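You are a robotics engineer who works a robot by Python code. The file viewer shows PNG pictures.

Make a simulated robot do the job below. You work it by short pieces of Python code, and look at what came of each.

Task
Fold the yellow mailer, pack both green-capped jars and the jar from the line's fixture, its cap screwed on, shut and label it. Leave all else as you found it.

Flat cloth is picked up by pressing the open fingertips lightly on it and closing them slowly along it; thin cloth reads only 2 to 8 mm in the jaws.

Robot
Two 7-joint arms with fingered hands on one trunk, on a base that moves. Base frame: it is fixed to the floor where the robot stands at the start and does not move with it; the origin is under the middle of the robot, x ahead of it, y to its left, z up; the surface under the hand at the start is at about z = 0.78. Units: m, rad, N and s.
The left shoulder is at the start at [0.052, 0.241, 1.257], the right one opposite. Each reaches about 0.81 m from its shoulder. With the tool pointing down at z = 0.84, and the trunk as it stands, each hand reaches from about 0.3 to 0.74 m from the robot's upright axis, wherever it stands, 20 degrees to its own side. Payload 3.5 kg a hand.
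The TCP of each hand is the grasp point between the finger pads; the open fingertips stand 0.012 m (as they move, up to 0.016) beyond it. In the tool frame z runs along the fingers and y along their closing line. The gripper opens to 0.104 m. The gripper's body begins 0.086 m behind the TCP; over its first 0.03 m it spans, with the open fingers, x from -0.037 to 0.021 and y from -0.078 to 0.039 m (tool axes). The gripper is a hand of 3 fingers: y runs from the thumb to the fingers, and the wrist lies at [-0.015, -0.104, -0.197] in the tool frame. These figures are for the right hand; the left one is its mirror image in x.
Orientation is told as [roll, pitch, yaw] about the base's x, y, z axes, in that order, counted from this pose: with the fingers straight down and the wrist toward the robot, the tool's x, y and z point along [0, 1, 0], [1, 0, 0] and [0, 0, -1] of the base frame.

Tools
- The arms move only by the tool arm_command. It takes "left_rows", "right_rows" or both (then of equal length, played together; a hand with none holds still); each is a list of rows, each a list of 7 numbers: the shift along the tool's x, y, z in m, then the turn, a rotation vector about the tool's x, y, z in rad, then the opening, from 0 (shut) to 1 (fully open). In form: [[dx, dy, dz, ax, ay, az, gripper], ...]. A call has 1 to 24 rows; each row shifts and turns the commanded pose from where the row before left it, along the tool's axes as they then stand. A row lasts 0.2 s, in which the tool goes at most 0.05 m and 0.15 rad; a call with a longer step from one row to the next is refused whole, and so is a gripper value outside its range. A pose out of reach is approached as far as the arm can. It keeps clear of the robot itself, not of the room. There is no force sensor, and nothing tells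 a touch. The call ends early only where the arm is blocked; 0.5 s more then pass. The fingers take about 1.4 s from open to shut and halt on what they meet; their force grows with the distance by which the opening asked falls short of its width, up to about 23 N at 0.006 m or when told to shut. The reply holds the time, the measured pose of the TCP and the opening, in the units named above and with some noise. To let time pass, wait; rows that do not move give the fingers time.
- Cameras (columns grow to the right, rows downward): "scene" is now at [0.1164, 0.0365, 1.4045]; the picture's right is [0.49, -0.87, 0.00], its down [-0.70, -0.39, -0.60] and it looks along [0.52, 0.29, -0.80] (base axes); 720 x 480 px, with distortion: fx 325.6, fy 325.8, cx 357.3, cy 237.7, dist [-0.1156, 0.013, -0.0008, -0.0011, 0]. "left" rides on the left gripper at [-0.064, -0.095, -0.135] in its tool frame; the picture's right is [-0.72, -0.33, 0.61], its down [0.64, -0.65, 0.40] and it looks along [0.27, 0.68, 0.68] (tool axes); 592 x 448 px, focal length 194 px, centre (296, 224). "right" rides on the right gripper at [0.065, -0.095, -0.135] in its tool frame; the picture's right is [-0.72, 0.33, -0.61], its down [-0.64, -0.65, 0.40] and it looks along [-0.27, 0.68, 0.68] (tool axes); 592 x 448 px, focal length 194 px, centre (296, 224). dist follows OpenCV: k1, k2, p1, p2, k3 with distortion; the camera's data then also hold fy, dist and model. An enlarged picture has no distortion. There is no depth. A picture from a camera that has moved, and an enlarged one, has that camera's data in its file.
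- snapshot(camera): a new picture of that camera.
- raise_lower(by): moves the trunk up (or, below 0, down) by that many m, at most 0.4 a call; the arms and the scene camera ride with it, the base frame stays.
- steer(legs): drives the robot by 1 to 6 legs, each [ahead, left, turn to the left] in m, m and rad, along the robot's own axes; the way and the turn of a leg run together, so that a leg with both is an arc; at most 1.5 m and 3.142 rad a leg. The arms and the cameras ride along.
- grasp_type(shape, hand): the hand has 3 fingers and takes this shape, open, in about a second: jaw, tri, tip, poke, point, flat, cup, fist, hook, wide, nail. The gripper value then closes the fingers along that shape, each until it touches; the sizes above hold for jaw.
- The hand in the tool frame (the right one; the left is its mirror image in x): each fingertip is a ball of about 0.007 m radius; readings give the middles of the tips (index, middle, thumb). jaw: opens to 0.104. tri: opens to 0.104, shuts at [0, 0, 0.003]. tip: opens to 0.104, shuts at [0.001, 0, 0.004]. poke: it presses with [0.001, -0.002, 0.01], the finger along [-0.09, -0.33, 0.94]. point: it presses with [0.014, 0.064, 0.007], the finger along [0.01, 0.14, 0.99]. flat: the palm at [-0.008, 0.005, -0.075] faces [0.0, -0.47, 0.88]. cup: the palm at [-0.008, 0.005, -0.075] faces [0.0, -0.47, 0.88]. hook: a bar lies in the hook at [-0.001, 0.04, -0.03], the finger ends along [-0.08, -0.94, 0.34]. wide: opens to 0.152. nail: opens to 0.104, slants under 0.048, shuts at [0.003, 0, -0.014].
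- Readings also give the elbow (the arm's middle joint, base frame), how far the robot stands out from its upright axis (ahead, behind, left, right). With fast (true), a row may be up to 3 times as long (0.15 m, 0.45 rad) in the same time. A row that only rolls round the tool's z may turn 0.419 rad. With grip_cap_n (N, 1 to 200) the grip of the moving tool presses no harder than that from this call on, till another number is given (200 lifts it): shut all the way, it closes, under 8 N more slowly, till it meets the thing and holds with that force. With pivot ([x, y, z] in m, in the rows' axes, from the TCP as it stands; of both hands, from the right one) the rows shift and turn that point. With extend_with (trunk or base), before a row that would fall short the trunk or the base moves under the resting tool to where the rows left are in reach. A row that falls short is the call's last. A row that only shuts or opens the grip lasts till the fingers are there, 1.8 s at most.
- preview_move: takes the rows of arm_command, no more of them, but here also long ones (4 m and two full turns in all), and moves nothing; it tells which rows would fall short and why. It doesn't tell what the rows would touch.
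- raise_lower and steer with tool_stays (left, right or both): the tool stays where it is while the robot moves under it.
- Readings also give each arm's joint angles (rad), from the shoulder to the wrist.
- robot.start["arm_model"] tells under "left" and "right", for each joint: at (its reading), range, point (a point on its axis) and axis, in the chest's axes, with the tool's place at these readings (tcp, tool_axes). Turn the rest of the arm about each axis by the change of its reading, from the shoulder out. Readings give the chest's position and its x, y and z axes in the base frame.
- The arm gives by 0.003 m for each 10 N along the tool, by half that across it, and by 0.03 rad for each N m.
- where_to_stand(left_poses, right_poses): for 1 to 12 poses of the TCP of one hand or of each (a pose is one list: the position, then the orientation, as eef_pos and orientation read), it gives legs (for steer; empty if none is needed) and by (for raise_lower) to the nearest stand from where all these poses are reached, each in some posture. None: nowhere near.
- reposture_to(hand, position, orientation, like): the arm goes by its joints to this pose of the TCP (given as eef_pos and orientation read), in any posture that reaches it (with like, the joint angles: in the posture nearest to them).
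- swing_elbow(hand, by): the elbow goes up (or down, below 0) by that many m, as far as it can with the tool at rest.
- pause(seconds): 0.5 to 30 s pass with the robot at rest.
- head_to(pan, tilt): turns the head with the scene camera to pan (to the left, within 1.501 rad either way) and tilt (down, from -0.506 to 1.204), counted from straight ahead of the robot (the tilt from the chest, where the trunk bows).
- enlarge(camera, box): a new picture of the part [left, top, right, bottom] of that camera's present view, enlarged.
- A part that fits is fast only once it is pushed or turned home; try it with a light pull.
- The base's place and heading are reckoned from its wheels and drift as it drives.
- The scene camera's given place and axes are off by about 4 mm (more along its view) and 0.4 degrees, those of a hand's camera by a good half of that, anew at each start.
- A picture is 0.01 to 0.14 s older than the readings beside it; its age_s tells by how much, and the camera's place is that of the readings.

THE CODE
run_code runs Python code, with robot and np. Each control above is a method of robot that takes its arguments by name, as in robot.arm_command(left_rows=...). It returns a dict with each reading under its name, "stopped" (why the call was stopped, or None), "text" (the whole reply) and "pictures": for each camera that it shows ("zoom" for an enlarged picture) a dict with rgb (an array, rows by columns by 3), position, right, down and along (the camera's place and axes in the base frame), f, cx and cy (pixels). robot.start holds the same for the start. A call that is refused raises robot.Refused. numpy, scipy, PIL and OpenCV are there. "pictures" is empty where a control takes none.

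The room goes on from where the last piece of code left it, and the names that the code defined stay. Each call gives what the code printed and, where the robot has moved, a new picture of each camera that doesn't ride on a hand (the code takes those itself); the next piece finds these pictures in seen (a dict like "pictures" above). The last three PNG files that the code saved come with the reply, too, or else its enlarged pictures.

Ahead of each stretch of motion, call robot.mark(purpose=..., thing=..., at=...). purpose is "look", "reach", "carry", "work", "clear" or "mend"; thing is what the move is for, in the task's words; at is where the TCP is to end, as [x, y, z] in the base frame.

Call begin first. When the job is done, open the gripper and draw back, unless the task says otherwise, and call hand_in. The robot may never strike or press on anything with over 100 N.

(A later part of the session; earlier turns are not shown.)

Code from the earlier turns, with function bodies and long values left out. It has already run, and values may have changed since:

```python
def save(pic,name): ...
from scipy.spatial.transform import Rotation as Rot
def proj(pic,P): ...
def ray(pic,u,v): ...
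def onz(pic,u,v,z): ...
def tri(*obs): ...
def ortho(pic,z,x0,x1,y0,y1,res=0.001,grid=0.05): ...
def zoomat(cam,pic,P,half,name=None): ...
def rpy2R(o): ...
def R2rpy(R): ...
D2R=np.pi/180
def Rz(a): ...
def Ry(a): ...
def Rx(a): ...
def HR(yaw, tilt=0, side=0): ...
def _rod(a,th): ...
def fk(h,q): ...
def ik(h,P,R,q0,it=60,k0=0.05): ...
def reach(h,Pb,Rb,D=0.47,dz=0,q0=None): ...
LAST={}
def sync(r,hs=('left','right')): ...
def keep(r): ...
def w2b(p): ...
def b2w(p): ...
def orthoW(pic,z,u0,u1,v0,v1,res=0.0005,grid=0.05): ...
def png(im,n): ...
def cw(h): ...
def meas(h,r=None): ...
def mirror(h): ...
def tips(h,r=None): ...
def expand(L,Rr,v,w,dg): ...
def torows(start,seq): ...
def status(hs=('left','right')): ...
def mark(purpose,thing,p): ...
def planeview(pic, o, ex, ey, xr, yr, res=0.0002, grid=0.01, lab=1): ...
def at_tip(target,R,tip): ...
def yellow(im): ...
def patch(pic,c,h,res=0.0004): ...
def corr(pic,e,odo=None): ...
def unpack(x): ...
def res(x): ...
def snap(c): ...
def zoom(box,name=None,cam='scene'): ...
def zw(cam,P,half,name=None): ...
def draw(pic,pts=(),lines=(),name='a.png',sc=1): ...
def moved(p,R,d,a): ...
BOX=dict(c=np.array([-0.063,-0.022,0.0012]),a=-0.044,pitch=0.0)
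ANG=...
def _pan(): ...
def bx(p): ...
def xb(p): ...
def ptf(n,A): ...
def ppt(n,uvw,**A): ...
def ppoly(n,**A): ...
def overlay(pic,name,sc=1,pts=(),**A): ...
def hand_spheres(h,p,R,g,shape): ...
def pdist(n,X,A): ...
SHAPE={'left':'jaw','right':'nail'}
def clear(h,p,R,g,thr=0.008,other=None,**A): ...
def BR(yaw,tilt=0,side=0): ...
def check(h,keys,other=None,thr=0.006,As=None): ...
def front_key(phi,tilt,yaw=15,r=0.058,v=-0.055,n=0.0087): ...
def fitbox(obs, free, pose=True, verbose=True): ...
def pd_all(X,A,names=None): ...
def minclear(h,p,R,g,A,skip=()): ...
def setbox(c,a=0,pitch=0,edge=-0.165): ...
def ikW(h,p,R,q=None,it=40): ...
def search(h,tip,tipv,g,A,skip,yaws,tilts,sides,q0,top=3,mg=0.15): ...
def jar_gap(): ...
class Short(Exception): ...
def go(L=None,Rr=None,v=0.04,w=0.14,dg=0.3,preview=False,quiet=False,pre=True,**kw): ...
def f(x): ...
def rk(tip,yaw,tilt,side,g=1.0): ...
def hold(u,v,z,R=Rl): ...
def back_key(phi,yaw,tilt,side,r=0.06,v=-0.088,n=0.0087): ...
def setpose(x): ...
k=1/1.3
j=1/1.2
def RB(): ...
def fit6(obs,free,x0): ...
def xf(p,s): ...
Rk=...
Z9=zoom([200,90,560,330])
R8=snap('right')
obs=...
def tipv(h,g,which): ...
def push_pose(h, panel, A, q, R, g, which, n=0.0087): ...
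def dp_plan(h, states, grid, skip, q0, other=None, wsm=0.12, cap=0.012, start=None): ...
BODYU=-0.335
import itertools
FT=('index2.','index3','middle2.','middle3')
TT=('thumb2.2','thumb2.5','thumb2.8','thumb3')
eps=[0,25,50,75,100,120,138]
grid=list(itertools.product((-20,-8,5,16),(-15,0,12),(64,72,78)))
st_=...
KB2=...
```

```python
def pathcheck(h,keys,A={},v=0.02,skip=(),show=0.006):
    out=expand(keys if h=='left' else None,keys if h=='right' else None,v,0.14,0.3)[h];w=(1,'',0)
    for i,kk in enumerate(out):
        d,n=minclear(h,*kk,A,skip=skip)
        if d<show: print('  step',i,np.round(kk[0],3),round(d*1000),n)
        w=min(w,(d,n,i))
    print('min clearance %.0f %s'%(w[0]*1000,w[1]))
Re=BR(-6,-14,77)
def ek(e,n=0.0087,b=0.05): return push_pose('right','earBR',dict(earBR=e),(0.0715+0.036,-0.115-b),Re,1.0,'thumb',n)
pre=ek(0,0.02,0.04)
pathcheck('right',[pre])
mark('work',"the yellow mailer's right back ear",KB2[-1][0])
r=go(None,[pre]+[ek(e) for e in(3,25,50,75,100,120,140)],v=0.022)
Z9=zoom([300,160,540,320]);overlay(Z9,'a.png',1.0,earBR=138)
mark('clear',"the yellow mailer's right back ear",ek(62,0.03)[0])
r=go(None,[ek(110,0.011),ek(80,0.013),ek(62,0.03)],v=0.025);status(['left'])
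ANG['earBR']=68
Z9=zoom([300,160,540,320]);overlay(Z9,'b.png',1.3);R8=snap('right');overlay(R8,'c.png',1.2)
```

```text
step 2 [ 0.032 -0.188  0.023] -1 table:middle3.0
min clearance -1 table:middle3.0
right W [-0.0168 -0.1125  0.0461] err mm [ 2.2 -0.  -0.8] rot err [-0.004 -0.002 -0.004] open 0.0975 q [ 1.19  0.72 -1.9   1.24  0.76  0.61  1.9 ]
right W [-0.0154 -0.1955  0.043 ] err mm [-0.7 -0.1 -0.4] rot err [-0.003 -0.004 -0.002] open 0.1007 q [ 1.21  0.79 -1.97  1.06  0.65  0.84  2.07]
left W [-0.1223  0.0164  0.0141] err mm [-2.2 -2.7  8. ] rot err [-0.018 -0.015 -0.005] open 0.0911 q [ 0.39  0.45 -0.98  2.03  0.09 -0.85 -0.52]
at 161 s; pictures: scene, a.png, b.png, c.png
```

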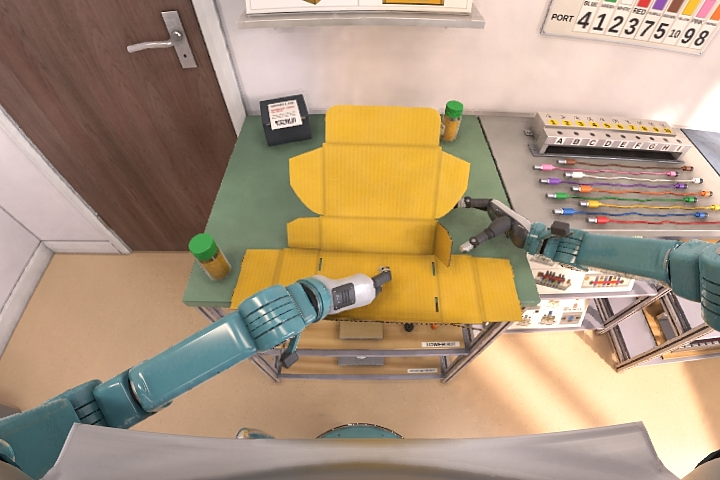

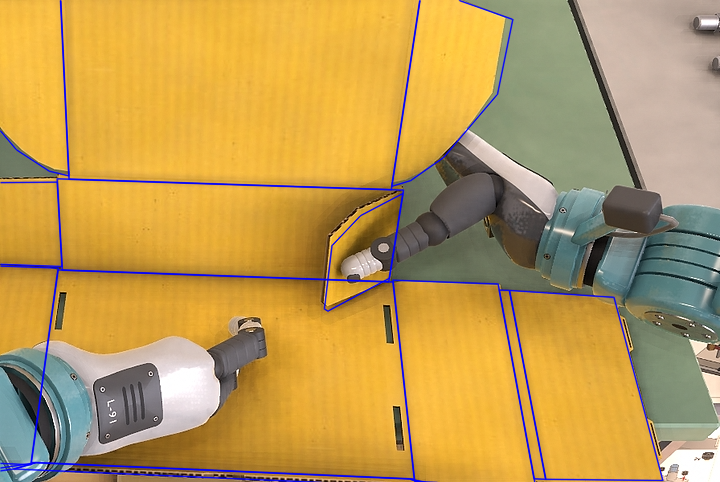

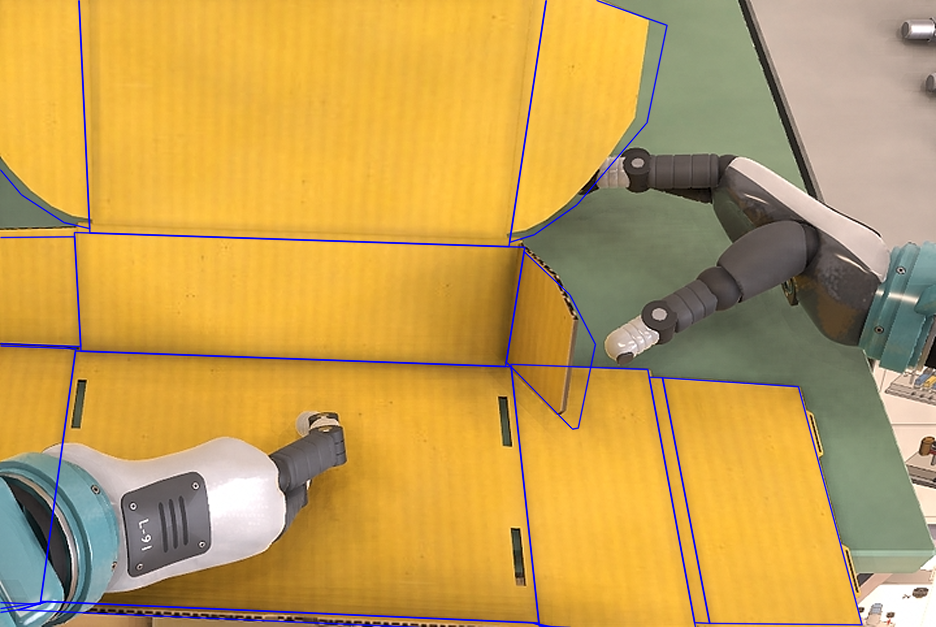

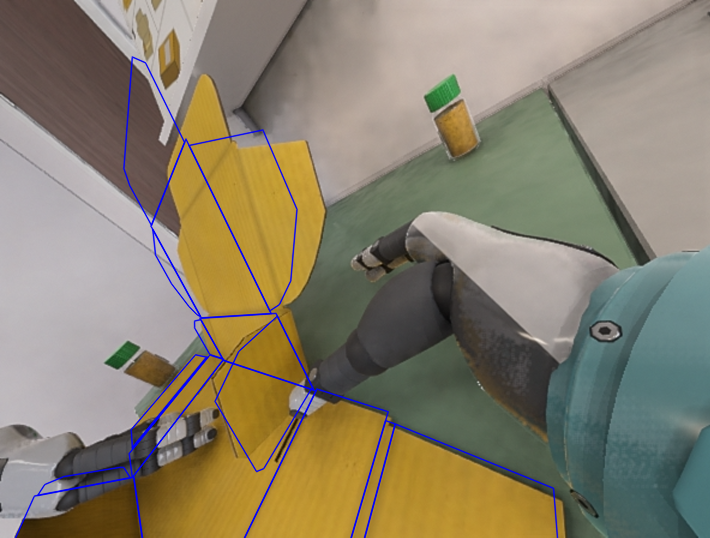

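```python
print(xb(tips('left')))
fitbox([(Z9,578*k,320*k,'earBR',(.127,-.182)),(Z9,563*k,414*k,'earBR',(.078,-.182)),(R8,214*j,372*j,'earBR',(.127,-.182)),(R8,237*j,456*j,'earBR',(.078,-.182)),(R8,307*j,141*j,'dustR',(.256,-.171)),(Z9,648*k,22*k,'dustR',(.256,-.171)),(R8,236*j,141*j,'lid',(.2835,-.107))],['back','earBR','dustR'],pose=False)
eps=[-10,15,40,65,90,115,138];gs=[0.8,0.75,0.65,0.55,0.45,0.4,0.35]
st_=[(dict(earFR=e),(lambda R,e=e,g=g:push_pose('right','earFR',dict(earFR=e),(-0.0715-0.036,-0.115-0.05),R,g,'thumb'))) for e,g in zip(eps,gs)]
grid=list(itertools.product((10,22,34,46),(0,12,24),(20,35,50,62)))
KF=dp_plan('right',st_,grid,[(('earFR',),TT)],np.array([1.0,1.0,-1.6,1.9,0,0.2,1.8]),other=cw('left'),wsm=0.2,cap=0.008)
```

```text
[[ 0.0068 -0.0049  0.0082]
 [ 0.02   -0.0099  0.0198]
 [-0.0078  0.1034  0.0104]]
c [-0.1248 -0.0312  0.0012] a -2.6 deg {'back': np.float64(57.0), 'earBR': np.float64(76.4), 'dustR': np.float64(-16.0)} res mm [1.5 1.5 1.  2.  0.8 2.8 1.9]
{'earFR': -10} (46, 0, 62) (1, 'earFR:thumb2.0') [ 1.2  1.  -1.9  1.5 -0.2  0.8  2.2] OK []
{'earFR': 15} (34, 24, 62) (1, 'earFR:thumb2.0') [ 0.5  1.2 -1.2  1.8  0.3  0.5  1.6] OK []
{'earFR': 40} (34, 24, 50) (8, 'earBR:middle3.0') [ 0.5  1.2 -1.1  1.9  0.2  0.3  1.5] OK []
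{'earFR': 65} (46, 24, 35) (12, 'earBR:middle2.0') [ 1.   1.2 -1.6  2.  -0.1  0.2  1.7] OK []
{'earFR': 90} (46, 24, 35) (17, 'earFR:thumb2.0') [ 1.   1.2 -1.6  2.  -0.1  0.1  1.7] OK []
{'earFR': 115} (46, 24, 35) (17, 'earFR:thumb2.0') [ 1.   1.1 -1.6  2.  -0.   0.1  1.7] OK []
{'earFR': 138} (46, 24, 35) (14, 'earFR:thumb2.0') [ 0.9  1.1 -1.5  2.  -0.   0.   1.6] OK []
at 161 s; pictures: none, as the robot has not moved
```

```python
def fk_(e,g,o,n=0.0087,b=0.05,a=0.034): return push_pose('right','earFR',dict(earFR=e),(-0.0715-a,-0.115-b),BR(*o),g,'thumb',n)
SW=[(-9,0.75,(40,12,58)),(15,0.72,(38,16,57)),(40,0.6,(38,20,52)),(65,0.5,(41,22,46)),(90,0.42,(43,22,42)),(110,0.4,(44,22,40)),(128,0.38,(44,22,40))]
KF=[fk_(*s) for s in SW]
for s,kk in zip(SW,KF): print(s[0],minclear('right',*kk,dict(earFR=s[0]),skip=[(('earFR',),TT)]),np.round(kk[0]+kk[1]@[-0.015,-0.104,-0.197],3))
pre=fk_(-9,0.75,(40,12,58),n=0.022)
TR=[(bx([0.085,-0.215,0.075]),BR(5,-6,70),0.9),(bx([-0.02,-0.19,0.10]),BR(28,6,60),0.8),(pre[0]+[0.005,-0.012,0.055],pre[1],0.75),pre]
pathcheck('right',TR);go(None,TR+KF,preview=True);
```

```text
-9 (np.float64(-0.004677659042609117), 'earFR:thumb2.0') [-0.211 -0.378  0.109]
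15 (np.float64(-0.0027025518628387857), 'earFR:thumb2.0') [-0.215 -0.384  0.117]
40 (np.float64(0.002908240593225935), 'earBR:middle3.0') [-0.219 -0.375  0.132]
65 (np.float64(0.0019328804749631986), 'earBR:middle2.0') [-0.212 -0.357  0.148]
90 (np.float64(0.0062350118633224694), 'earBR:middle1.0') [-0.205 -0.334  0.159]
110 (np.float64(0.018100611066227935), 'earBR:middle0.8') [-0.204 -0.315  0.163]
128 (np.float64(0.016634848513638036), 'earFR:thumb2.0') [-0.209 -0.3    0.16 ]
  step 14 [-0.199 -0.175  0.063] -5 earFR:thumb3.0
  step 15 [-0.201 -0.171  0.044] -9 earFR:thumb2.2
  step 16 [-0.203 -0.167  0.026] -7 earFR:thumb1.8
min clearance -9 earFR:thumb2.2
16 rows; every row is in reach
at 164 s; pictures: scene
```

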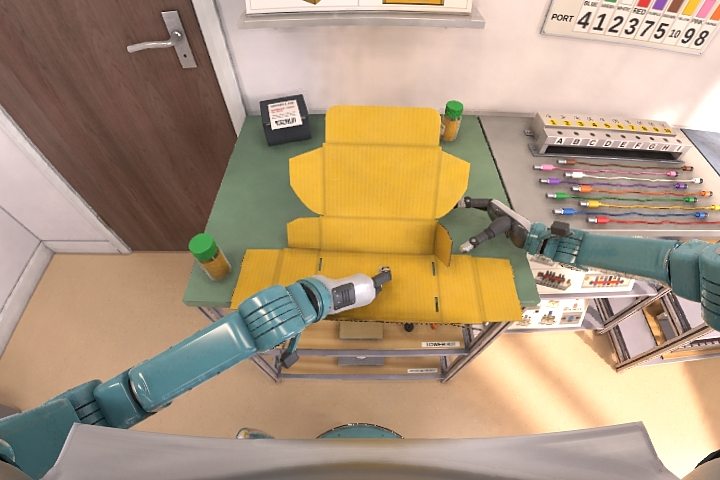

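```python
SW=[(-9,0.55,(20,10,60)),(15,0.5,(24,14,58)),(40,0.42,(30,18,54)),(65,0.36,(38,22,48)),(90,0.32,(43,24,44)),(110,0.3,(44,24,42)),(128,0.3,(44,24,42))]
KF=[fk_(*s) for s in SW]
for s,kk in zip(SW,KF): print(s[0],minclear('right',*kk,dict(earFR=s[0]),skip=[(('earFR',),TT)]),np.round(kk[0]+kk[1]@[-0.015,-0.104,-0.197],3))
pre=fk_(-9,0.55,(20,10,60),n=0.018)
TR=[(bx([0.075,-0.22,0.06]),BR(0,-6,70),0.9),(bx([-0.02,-0.225,0.07]),BR(14,6,62),0.7),(pre[0]-pre[1][:,2]*0.045,pre[1],0.55),pre]
pathcheck('right',TR);go(None,TR+KF,preview=True);
```

```text
-9 (np.float64(-0.005760469985062118), 'earFR:thumb2.0') [-0.28  -0.379  0.104]
15 (np.float64(0.00252148815151897), 'earFR:thumb2.0') [-0.265 -0.382  0.115]
40 (np.float64(0.010687362832951968), 'earFR:thumb2.0') [-0.246 -0.375  0.128]
65 (np.float64(0.009997607063800762), 'earBR:middle2.8') [-0.226 -0.36   0.142]
90 (np.float64(0.00889873977308239), 'earBR:middle1.0') [-0.214 -0.34   0.15 ]
110 (np.float64(0.017513989970046787), 'earBR:middle0.8') [-0.213 -0.321  0.153]
128 (np.float64(0.016459401556613136), 'earFR:thumb2.0') [-0.217 -0.306  0.151]
  step 13 [-0.203 -0.21   0.04 ] -1 earFR:thumb3.0
  step 14 [-0.204 -0.197  0.033] 0 earFR:thumb2.5
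  step 15 [-0.205 -0.184  0.026] 1 earFR:thumb1.8
min clearance -1 earFR:thumb3.0
17 rows; every row is in reach
at 166 s; pictures: scene
```

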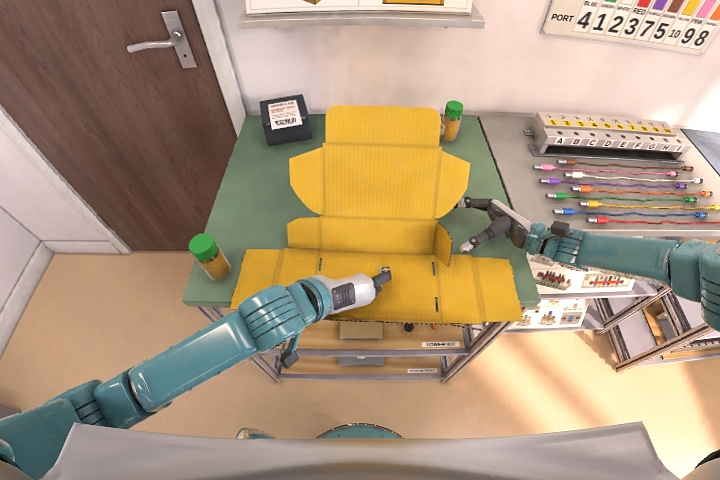

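```python
pre=fk_(-9,0.55,(20,10,60),n=0.027,a=0.04)
TR[2:]=[(pre[0]-pre[1][:,2]*0.045,pre[1],0.55),pre]
KF[0]=fk_(-6,0.55,(20,10,60),n=0.011,a=0.037)
pathcheck('right',TR)
mark('reach',"the yellow mailer's right front ear",pre[0])
r=go(None,TR,v=0.035)
mark('work',"the yellow mailer's right front ear",KF[-1][0])
r=go(None,KF,v=0.022)
Z9=zoom([300,200,540,360]);overlay(Z9,'a.png',1.0,earFR=126)
bk=[fk_(100,0.3,(44,24,42),0.011),fk_(72,0.3,(44,24,44),0.014),fk_(60,0.3,(44,24,46),0.032)]
mark('clear',"the yellow mailer's right front ear",bk[-1][0])
r=go(None,bk,v=0.025);status(['left'])
ANG['earFR']=66
Z9=zoom([300,200,540,360]);overlay(Z9,'b.png',1.3);R8=snap('right');overlay(R8,'c.png',1.2)
```

```text
step 13 [-0.213 -0.208  0.042] 5 earFR:thumb3.0
min clearance 5 earFR:thumb3.0
right W [-0.2144 -0.1823  0.0258] err mm [ 1.4 -0.3 -1.7] rot err [0.001 0.    0.003] open 0.0523 q [ 0.98  1.25 -1.92  1.91  0.93  0.48  1.07]
right W [-0.1506 -0.1139  0.0555] err mm [ 2.9 -1.5 -3.5] rot err [-0.003  0.004  0.001] open 0.0313 q [ 1.09  1.09 -1.75  1.93  0.74  0.17  1.01]
right W [-0.1714 -0.188   0.05  ] err mm [ 1.1  0.5 -1.2] rot err [-0.005 -0.003 -0.001] open 0.031 q [ 1.27  1.22 -2.03  1.84  0.56  0.47  1.25]
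left W [-0.1219  0.0162  0.0143] err mm [-1.8 -2.9  8.2] rot err [-0.018 -0.016 -0.003] open 0.0902 q [ 0.39  0.45 -0.98  2.03  0.09 -0.85 -0.52]
at 179 s; pictures: scene, a.png, b.png, c.png
```

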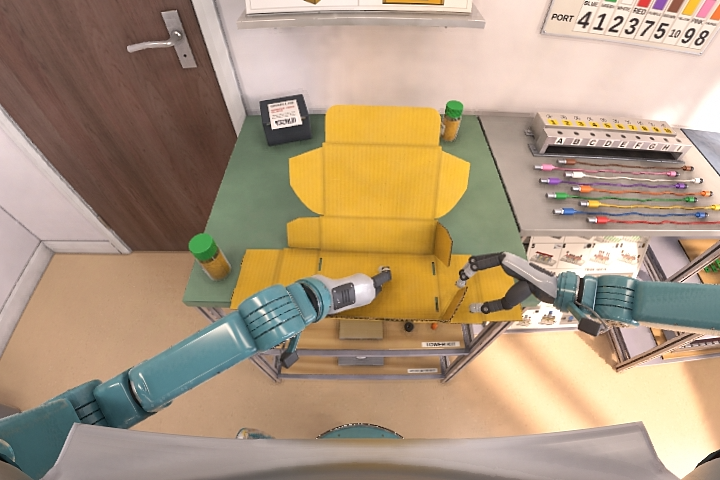

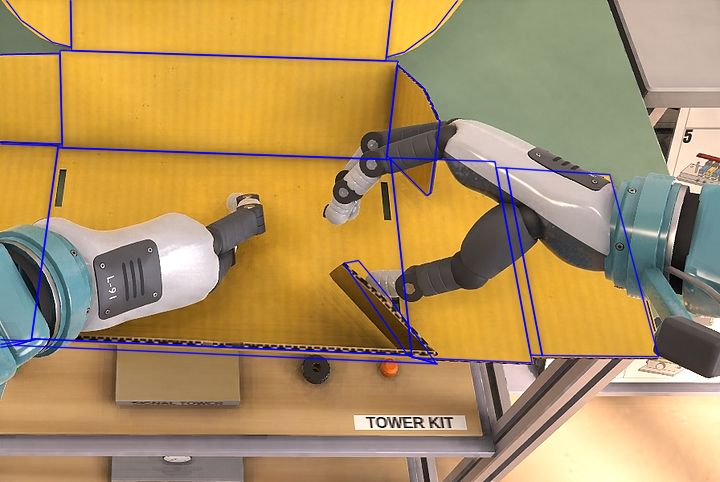

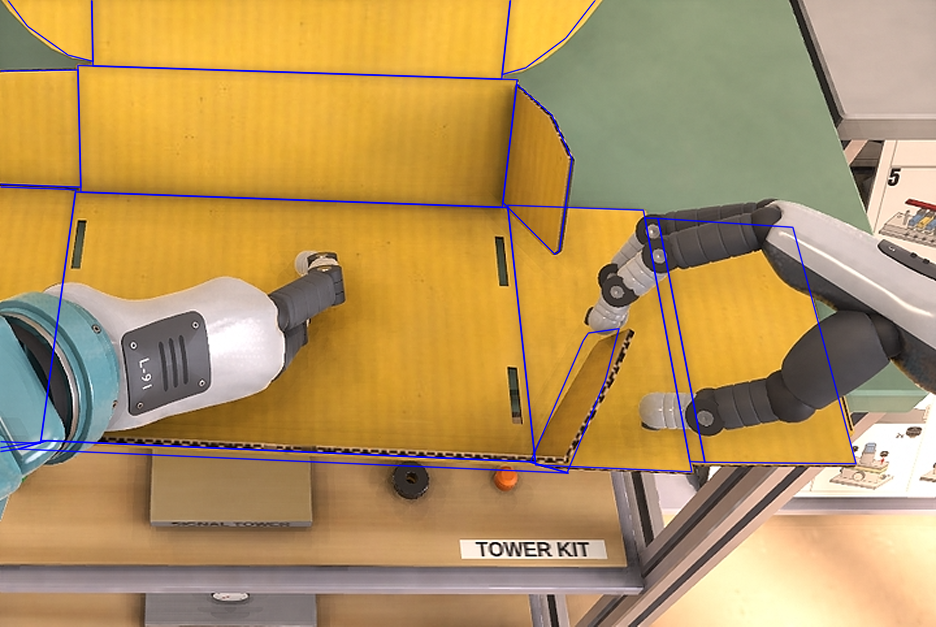

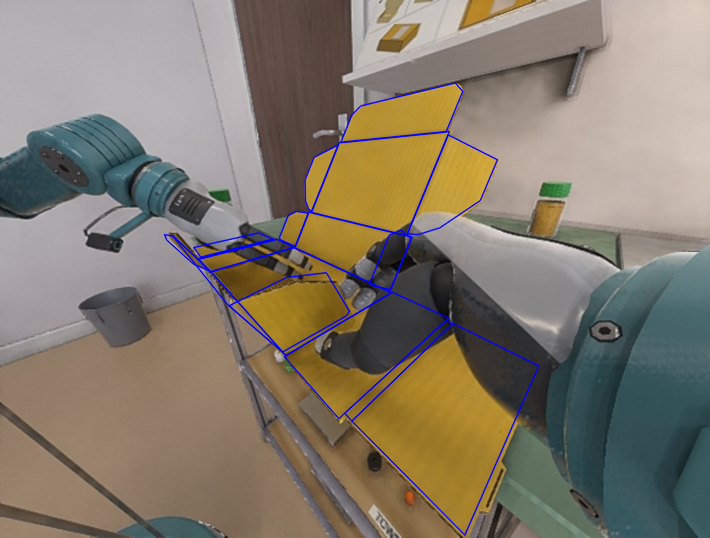

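```python
ANG.update(front=69,earFR=61)
def rollA(n,s,b,ears=True):
    A={'side'+n:s,'strip'+n:b/2,'inner'+n:b/2}
    if s>45 and ears: A['earF'+n]=max(ANG['earF'+n],min(s,95));A['earB'+n]=max(ANG['earB'+n],min(s,95))
    return A
RS=[(-3,0,-0.052,0.256),(15,2,-0.052,0.255),(35,4,-0.05,0.254),(55,4,-0.045,0.254),(75,5,-0.04,0.254),(93,10,-0.035,0.254),(94,45,-0.03,0.253),(92,80,-0.028,0.251),(90,115,-0.026,0.249),(88,148,-0.025,0.247)]
gs=[0.5,0.5,0.5,0.45,0.4,0.3,0.2,0.15,0.15,0.15]
st_=[(rollA('R',s,b),(lambda R,s=s,b=b,u=u,v=v,g=g:push_pose('right','innerR',rollA('R',s,b),(u,-v),R,g,'thumb'))) for (s,b,u,v),g in zip(RS,gs)]
grid=list(itertools.product((20,35,50,65,80),(0,15,30,45,58),(-15,0,15,30)))
Lm=meas('left')+(1.0,)
KR=dp_plan('right',st_,grid,[(('innerR',),TT)],np.array([1.0,1.0,-1.6,1.7,0,0.5,1.5]),other=Lm,wsm=0.15,cap=0.008)
```

```text
{'sideR': -3, 'stripR': 0.0, 'innerR': 0.0} (80, 30, 0) (0, 'innerR:thumb2.0') [ 0.8  1.2 -1.5  1.6 -0.2  0.8  0.9] OK []
{'sideR': 15, 'stripR': 1.0, 'innerR': 1.0} (80, 58, 0) (3, 'innerR:thumb2.0') [ 0.6  1.2 -1.2  1.4  0.1  1.3  0.7] OK []
{'sideR': 35, 'stripR': 2.0, 'innerR': 2.0} (80, 58, 0) (8, 'innerR:thumb2.0') [ 0.6  1.3 -1.2  1.6  0.1  1.2  0.8] OK []
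{'sideR': 55, 'stripR': 2.0, 'innerR': 2.0, 'earFR': 61, 'earBR': np.float64(76.3747065617055)} (80, 45, 0) (11, 'innerR:thumb2.0') [ 0.9  1.4 -1.3  1.9 -0.   0.8  1. ] OK []
{'sideR': 75, 'stripR': 2.5, 'innerR': 2.5, 'earFR': 75, 'earBR': np.float64(76.3747065617055)} (80, 45, 0) (17, 'innerR:thumb2.0') [ 0.9  1.3 -1.4  2.  -0.1  0.7  1.1] OK []
{'sideR': 93, 'stripR': 5.0, 'innerR': 5.0, 'earFR': 93, 'earBR': 93} (80, 45, 0) (18, 'innerR:middle3.0') [ 1.   1.2 -1.4  2.  -0.1  0.5  1.1] OK []
{'sideR': 94, 'stripR': 22.5, 'innerR': 22.5, 'earFR': 94, 'earBR': 94} (80, 45, 0) (12, 'innerR:middle3.0') [ 1.   1.1 -1.4  2.  -0.2  0.4  1.1] OK []
{'sideR': 92, 'stripR': 40.0, 'innerR': 40.0, 'earFR': 92, 'earBR': 92} (65, 30, 0) (12, 'innerR:middle3.0') [ 1.3  1.1 -1.8  2.2 -0.2 -0.2  1.3] OK []
{'sideR': 90, 'stripR': 57.5, 'innerR': 57.5, 'earFR': 90, 'earBR': 90} (65, 15, 0) (11, 'innerR:thumb2.0') [ 1.8  0.8 -2.3  2.1 -0.  -0.3  1.4] OK ['hands:index3.0-middle1.0 15']
{'sideR': 88, 'stripR': 74.0, 'innerR': 74.0, 'earFR': 88, 'earBR': 88} (65, 0, -15) (6, 'innerR:thumb2.0') [ 1.8  0.6 -2.4  2.2  0.2 -0.7  1.2] OK ['hands:index1.0-middle0.8 7']
at 179 s; pictures: none, as the robot has not moved
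```

```python
def handgap(h,kk,other):
    oh='left' if h=='right' else 'right';S,_=hand_spheres(h,np.array(kk[0]),kk[1],kk[2],SHAPE[h]);S2,_=hand_spheres(oh,np.array(other[0]),other[1],other[2],SHAPE[oh])
    return (np.linalg.norm(S[:,None,:3]-S2[None,:,:3],axis=-1)-S[:,None,3]-S2[None,:,3]).min()
for s,b,u,v in[(90,115,-0.026,0.249),(88,148,-0.025,0.247)]:
    A=rollA('R',s,b);rs=[]
    for o in itertools.product((25,40,55,70),(-10,0,10,20),(-10,0,10,20)):
        for g in(0.05,):
            kk=push_pose('right','innerR',A,(u,-v),BR(*o),g,'thumb');d,n=minclear('right',*kk,A,skip=[(('innerR',),TT)]);hg=handgap('right',kk,Lm)
            rs.append((round(min(d+0.016,hg)*1000),round(d*1000),round(hg*1000),n,o))
    rs.sort(reverse=True);print(s,b,rs[:6])
```

```text
90 115 [(24, 8, 24, 'innerR:thumb2.0', (70, 20, 10)), (24, 8, 24, 'innerR:thumb2.0', (70, 20, 0)), (23, 8, 23, 'innerR:thumb2.0', (70, 20, -10)), (22, 10, 22, 'innerR:thumb2.0', (55, 20, -10)), (22, 9, 22, 'innerR:middle3.0', (55, 20, 0)), (22, 9, 22, 'innerR:middle3.0', (40, 20, -10))]
88 148 [(21, 5, 25, 'innerR:thumb2.0', (40, 10, -10)), (19, 3, 29, 'innerR:thumb2.0', (40, 10, 0)), (19, 3, 20, 'innerR:middle3.0', (40, 0, -10)), (18, 5, 18, 'innerR:thumb2.0', (55, 0, 0)), (18, 3, 18, 'innerR:middle3.0', (55, -10, 20)), (18, 2, 33, 'innerR:middle3.0', (25, 20, -10))]
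at 179 s; pictures: none, as the robot has not moved
```

```python
def rr(s,b,u,v,g,o,n=0.0087,h='right'):
    nm='R' if h=='right' else 'L';return push_pose(h,'inner'+nm,rollA(nm,s,b),(u,-v*mirror(h)),BR(*o),g,'thumb',n)
p0,R0_,_=cw('right')
pre=rr(0,0,-0.053,0.292,0.5,(76,42,0),n=0.016)
TR=[(p0-R0_[:,2]*0.03+[0.008,0,0.008],R0_,0.5),(pre[0]+[0,0.0,0.05],BR(68,38,10),0.5),pre,rr(0,0,-0.053,0.258,0.5,(76,42,0),n=0.019)]
pathcheck('right',TR)
K1=[rr(4,0,-0.053,0.256,0.5,(76,44,0),n=0.011),rr(18,2,-0.052,0.255,0.5,(77,48,0)),rr(36,4,-0.05,0.254,0.5,(78,48,0)),rr(55,4,-0.045,0.254,0.45,(78,45,0))]
mark('reach',"the yellow mailer's right side wall",TR[-1][0])
r=go(None,TR,v=[0.025,0.035,0.025,0.015])
zw('right',tips('right')[2],70,'a.png');print(xb(tips('right')))
```

```text
step 12 [-0.183 -0.264  0.006] -1 innerR:thumb2.2
min clearance -1 innerR:thumb2.2
right W [-0.1817 -0.2652  0.0065] err mm [ 1.2 -1.2  0.4] rot err [-0.006 -0.     0.002] open 0.0504 q [ 1.18  1.17 -2.08  1.46  0.37  1.02  0.48]
[[-0.0451 -0.2078  0.0245]
 [-0.0292 -0.2115  0.0237]
 [-0.0517 -0.2586 -0.0194]]
at 185 s; pictures: scene, a.png
```

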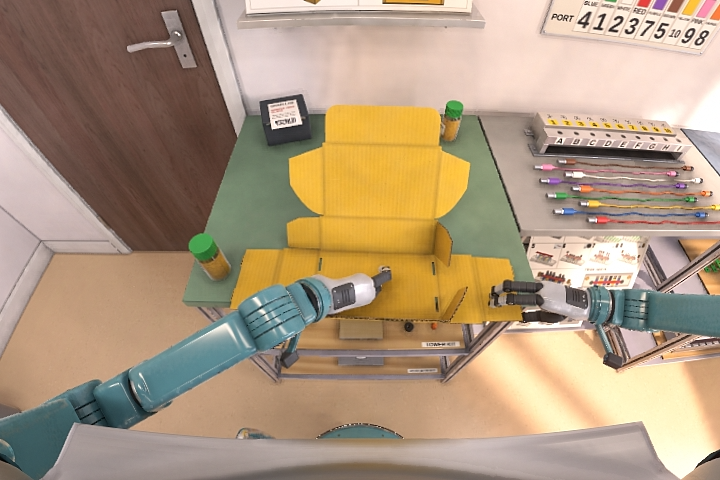

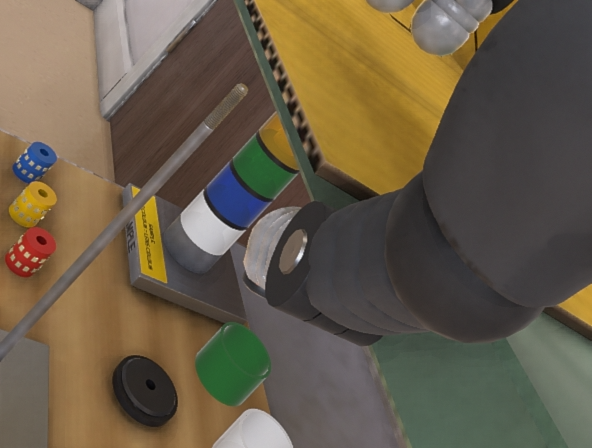

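```python
mark('work',"the yellow mailer's right side wall",K1[-1][0])
r=go(None,K1,v=0.02);status(['left'])
Z9=zoom([300,190,560,363]);overlay(Z9,'b.png',1.3,**rollA('R',55,4));R8=snap('right');overlay(R8,'c.png',1.2,**rollA('R',55,4))
```

```text
right W [-0.1735 -0.2085  0.1303] err mm [ 0.3  0.6 -3.4] rot err [-0.008  0.001  0.001] open 0.0492 q [ 1.43  1.37 -1.98  1.9   0.18  0.78  0.8 ]
left W [-0.122   0.0152  0.0148] err mm [-1.8 -3.9  8.7] rot err [-0.018 -0.016 -0.005] open 0.0908 q [ 0.39  0.45 -0.98  2.03  0.09 -0.85 -0.52]
at 190 s; pictures: scene, b.png, c.png
```

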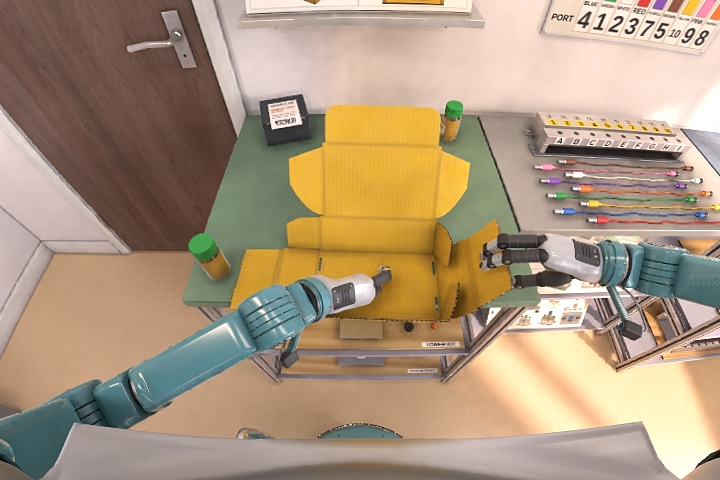

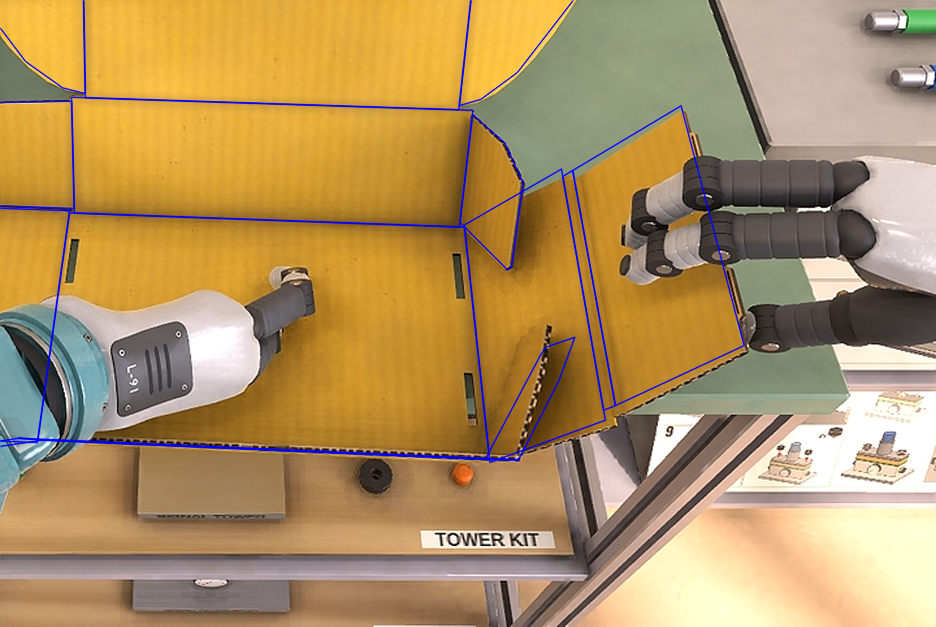

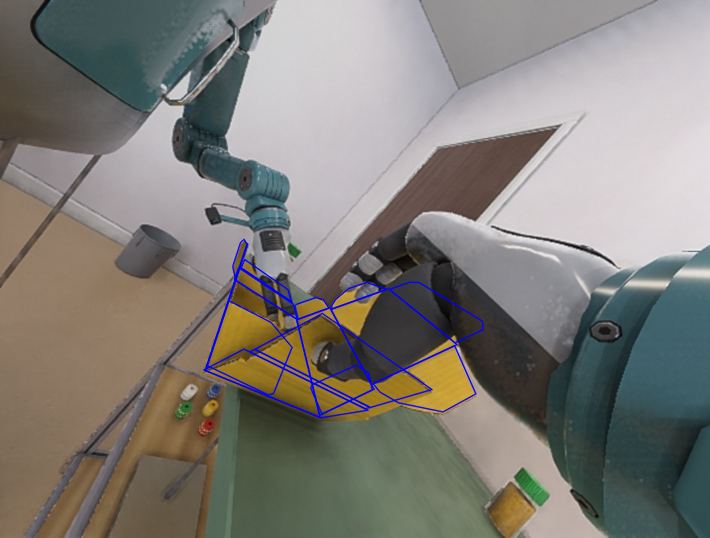

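```python
K2=[rr(75,5,-0.04,0.253,0.4,(76,43,0)),rr(93,10,-0.035,0.253,0.3,(74,40,0)),rr(94,45,-0.03,0.252,0.2,(72,36,0))]
mark('work',"the yellow mailer's right side wall",K2[-1][0])
r=go(None,K2,v=0.02);status(['left'])
Z9=zoom([300,190,560,363]);overlay(Z9,'b.png',1.3,**rollA('R',94,45));R8=snap('right');overlay(R8,'c.png',1.2,**rollA('R',94,45))
```

```text
right W [-0.1526 -0.0921  0.1336] err mm [ 0.9 -0.  -0.8] rot err [-0.002 -0.003  0.002] open 0.0263 q [ 1.4   1.14 -1.86  2.15  0.36  0.13  0.73]
left W [-0.1219  0.0153  0.0148] err mm [-1.8 -3.8  8.7] rot err [-0.018 -0.017 -0.003] open 0.0908 q [ 0.39  0.45 -0.98  2.04  0.09 -0.85 -0.52]
at 196 s; pictures: scene, b.png, c.png
```

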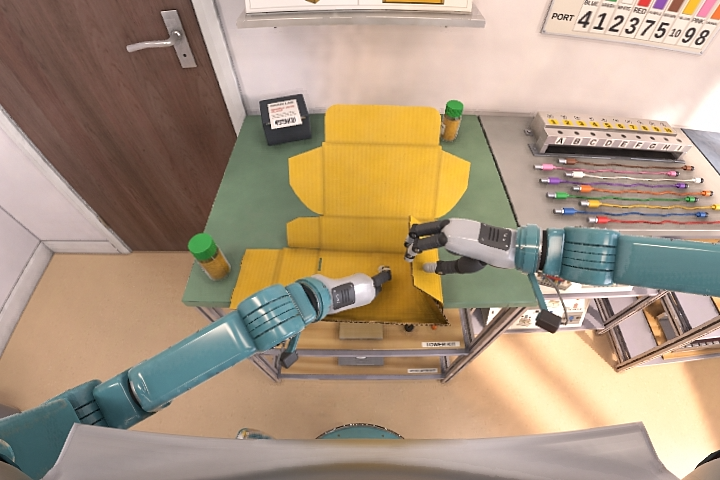

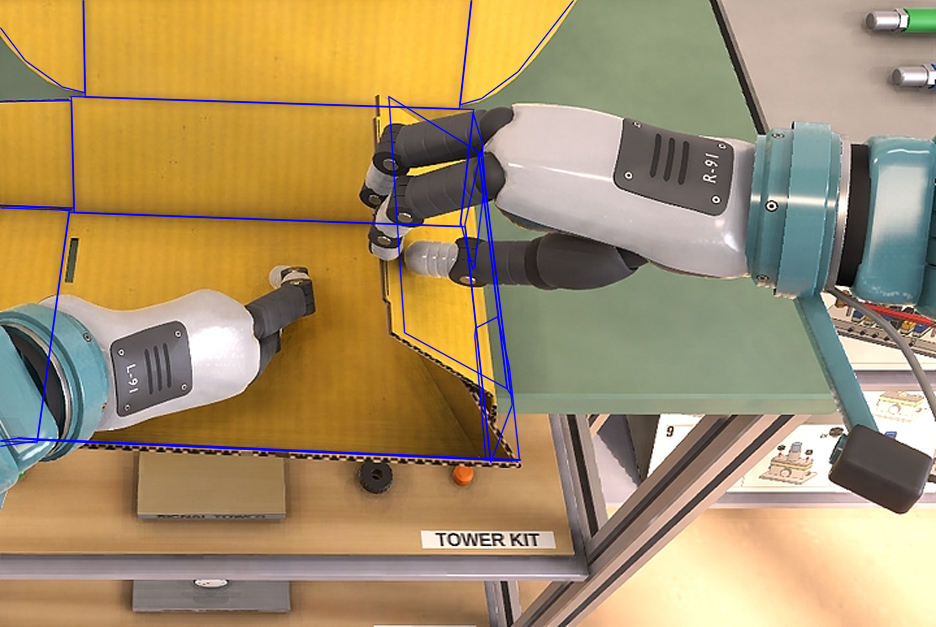

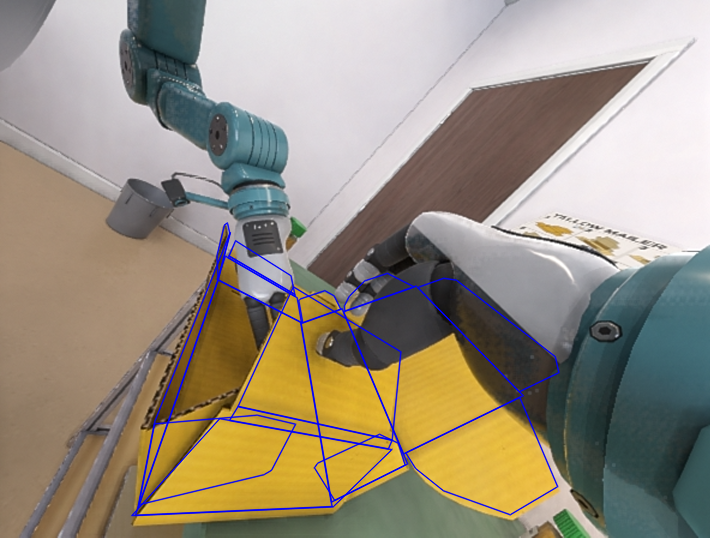

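```python
K3=[rr(93,65,-0.029,0.251,0.15,(70,32,0)),rr(92,88,-0.028,0.25,0.1,(68,27,0)),rr(90,115,-0.026,0.249,0.05,(60,18,0))]
mark('work',"the yellow mailer's right inner wall",K3[-1][0])
r=go(None,K3,v=0.018);status(['left'])
Z9=zoom([300,200,540,360]);overlay(Z9,'b.png',1.3,**rollA('R',90,115));R8=snap('right');overlay(R8,'c.png',1.2,**rollA('R',90,115));zoom([380,230,480,340],'a.png');
```

```text
right W [-0.1495 -0.0783  0.0832] err mm [-0.8  6.3 13.9] rot err [ 0.022 -0.014  0.017] open 0.0096 q [ 1.3   0.99 -1.76  2.22  0.39 -0.41  0.79]
left W [-0.1222  0.0153  0.0142] err mm [-2.1 -3.7  8.1] rot err [-0.017 -0.02  -0.002] open 0.0906 q [ 0.39  0.45 -0.98  2.03  0.09 -0.85 -0.52]
at 201 s; pictures: scene, b.png, c.png, a.png
```

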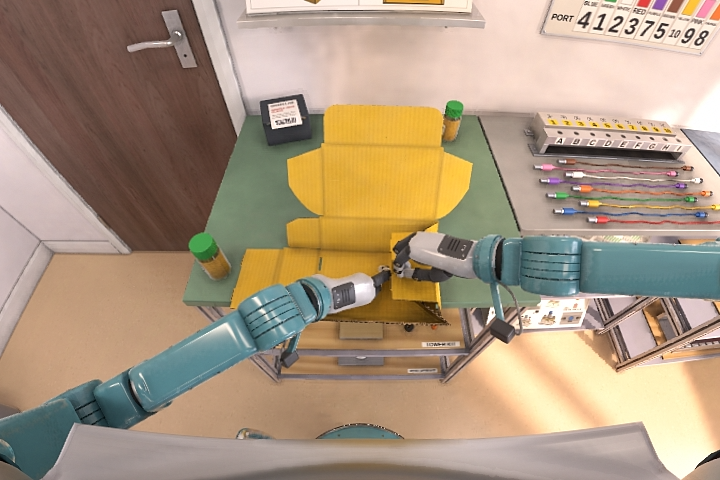

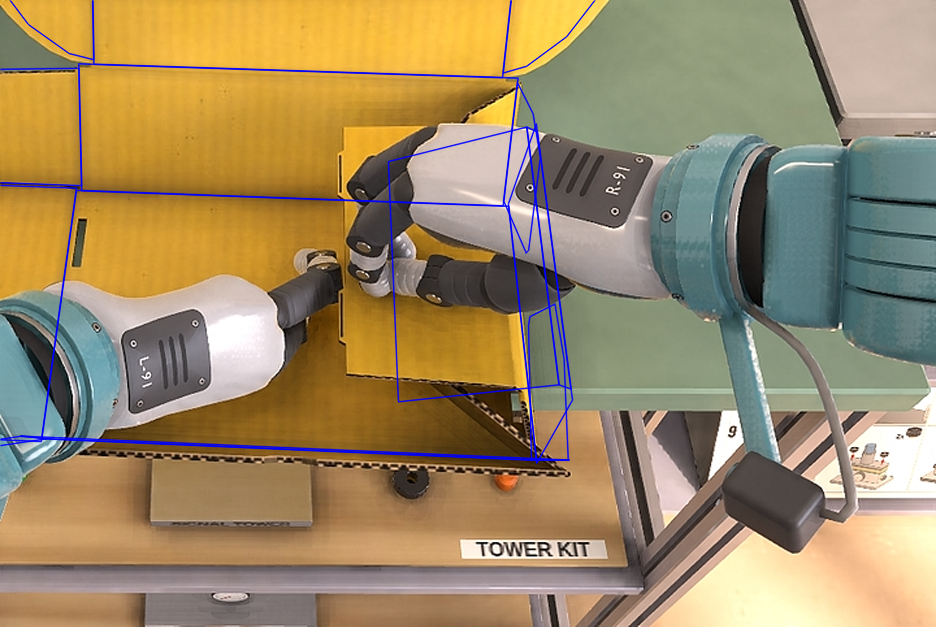

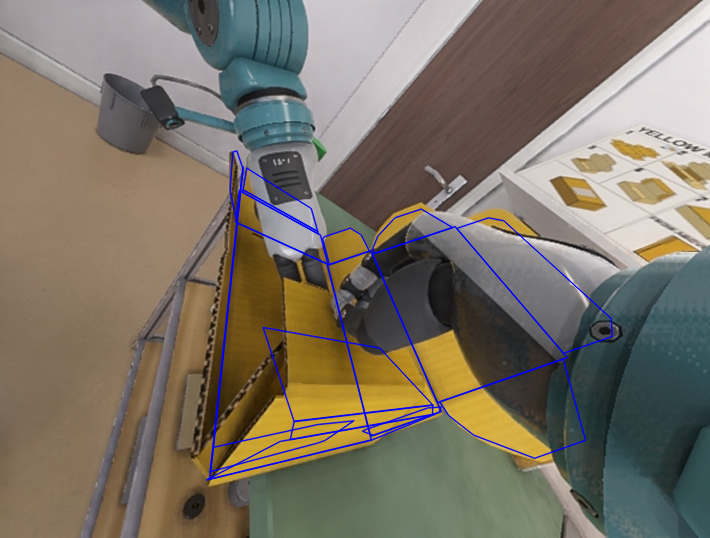

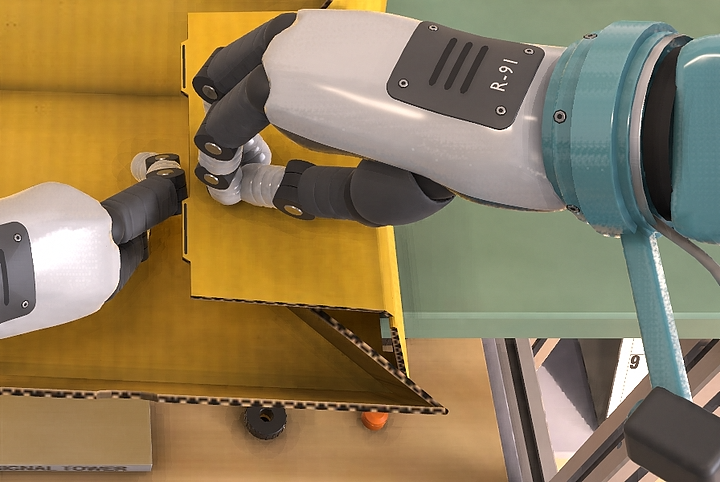

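```python
p,R_=meas('right')
mark('mend',"the yellow mailer's right inner wall",p+[0,-0.012,0.018])
r=go(None,[(p+[0,-0.012,0.018],BR(64,22,0),0.1)],v=0.016);status(['left'])
Z9=zoom([300,200,540,360]);save(Z9,'b.png');R8=snap('right');save(R8,'c.png');zoom([380,230,480,340],'a.png');
```

```text
right W [-0.1477 -0.0909  0.1009] err mm [ 1.9 -0.6 -0.3] rot err [-0.002 -0.007  0.002] open 0.0122 q [ 1.41  1.05 -1.84  2.22  0.48 -0.28  0.7 ]
left W [-0.122   0.0149  0.0144] err mm [-1.9 -4.2  8.3] rot err [-0.021 -0.015 -0.003] open 0.0906 q [ 0.39  0.45 -0.98  2.04  0.09 -0.85 -0.52]
at 206 s; pictures: scene, b.png, c.png, a.png
```

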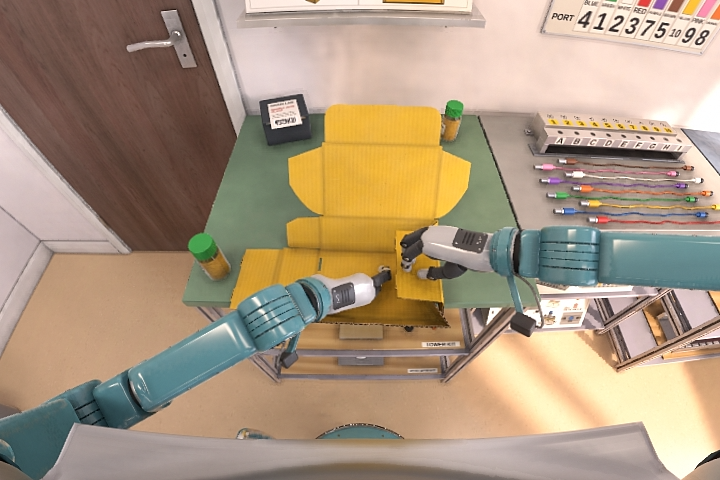

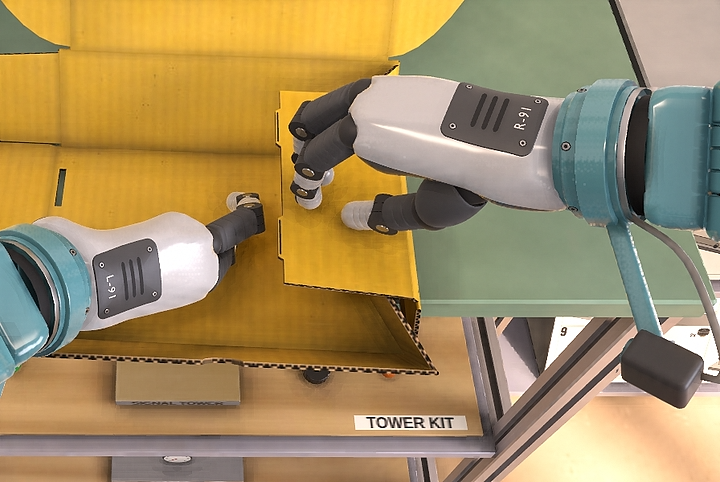

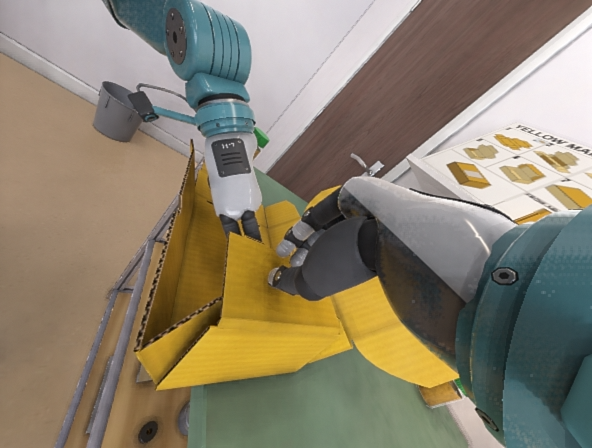

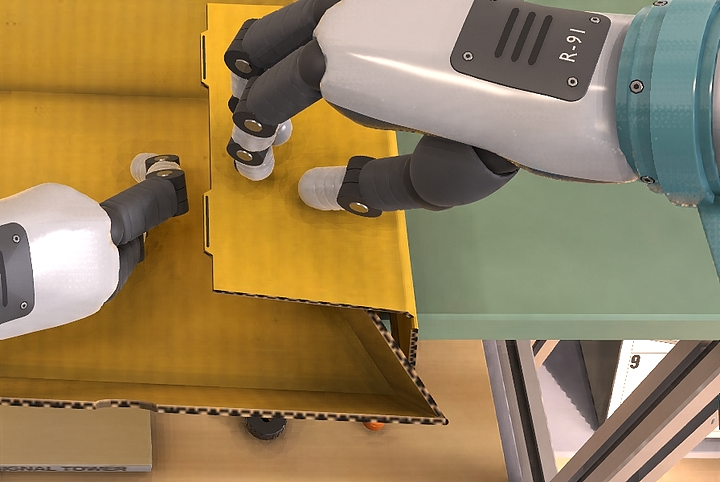

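```python
Kb=[rr(92,55,-0.03,0.245,0.15,(68,30,0),n=0.012),rr(76,44,-0.032,0.248,0.15,(70,34,0),n=0.012),rr(56,36,-0.034,0.252,0.15,(70,34,0),n=0.014),rr(46,32,-0.034,0.264,0.15,(68,30,0),n=0.022)]
mark('clear',"the yellow mailer's right side wall",Kb[-1][0])
r=go(None,Kb,v=0.025);status(['left'])
ANG.update(sideR=52,stripR=19,innerR=19,earFR=68,earBR=74,front=62)
Z9=zoom([220,150,540,363]);overlay(Z9,'b.png',1.3);R8=snap('right');overlay(R8,'c.png',1.2)
```

```text
right W [-0.1632 -0.2262  0.1283] err mm [-0.1 -0.7 -1. ] rot err [-0.003  0.001  0.003] open 0.0172 q [ 1.94  1.46 -2.39  2.09 -0.11  0.4   1.18]
left W [-0.1221  0.0152  0.0143] err mm [-1.9 -3.9  8.2] rot err [-0.017 -0.016 -0.006] open 0.0905 q [ 0.39  0.45 -0.98  2.04  0.09 -0.86 -0.52]
at 212 s; pictures: scene, b.png, c.png
```

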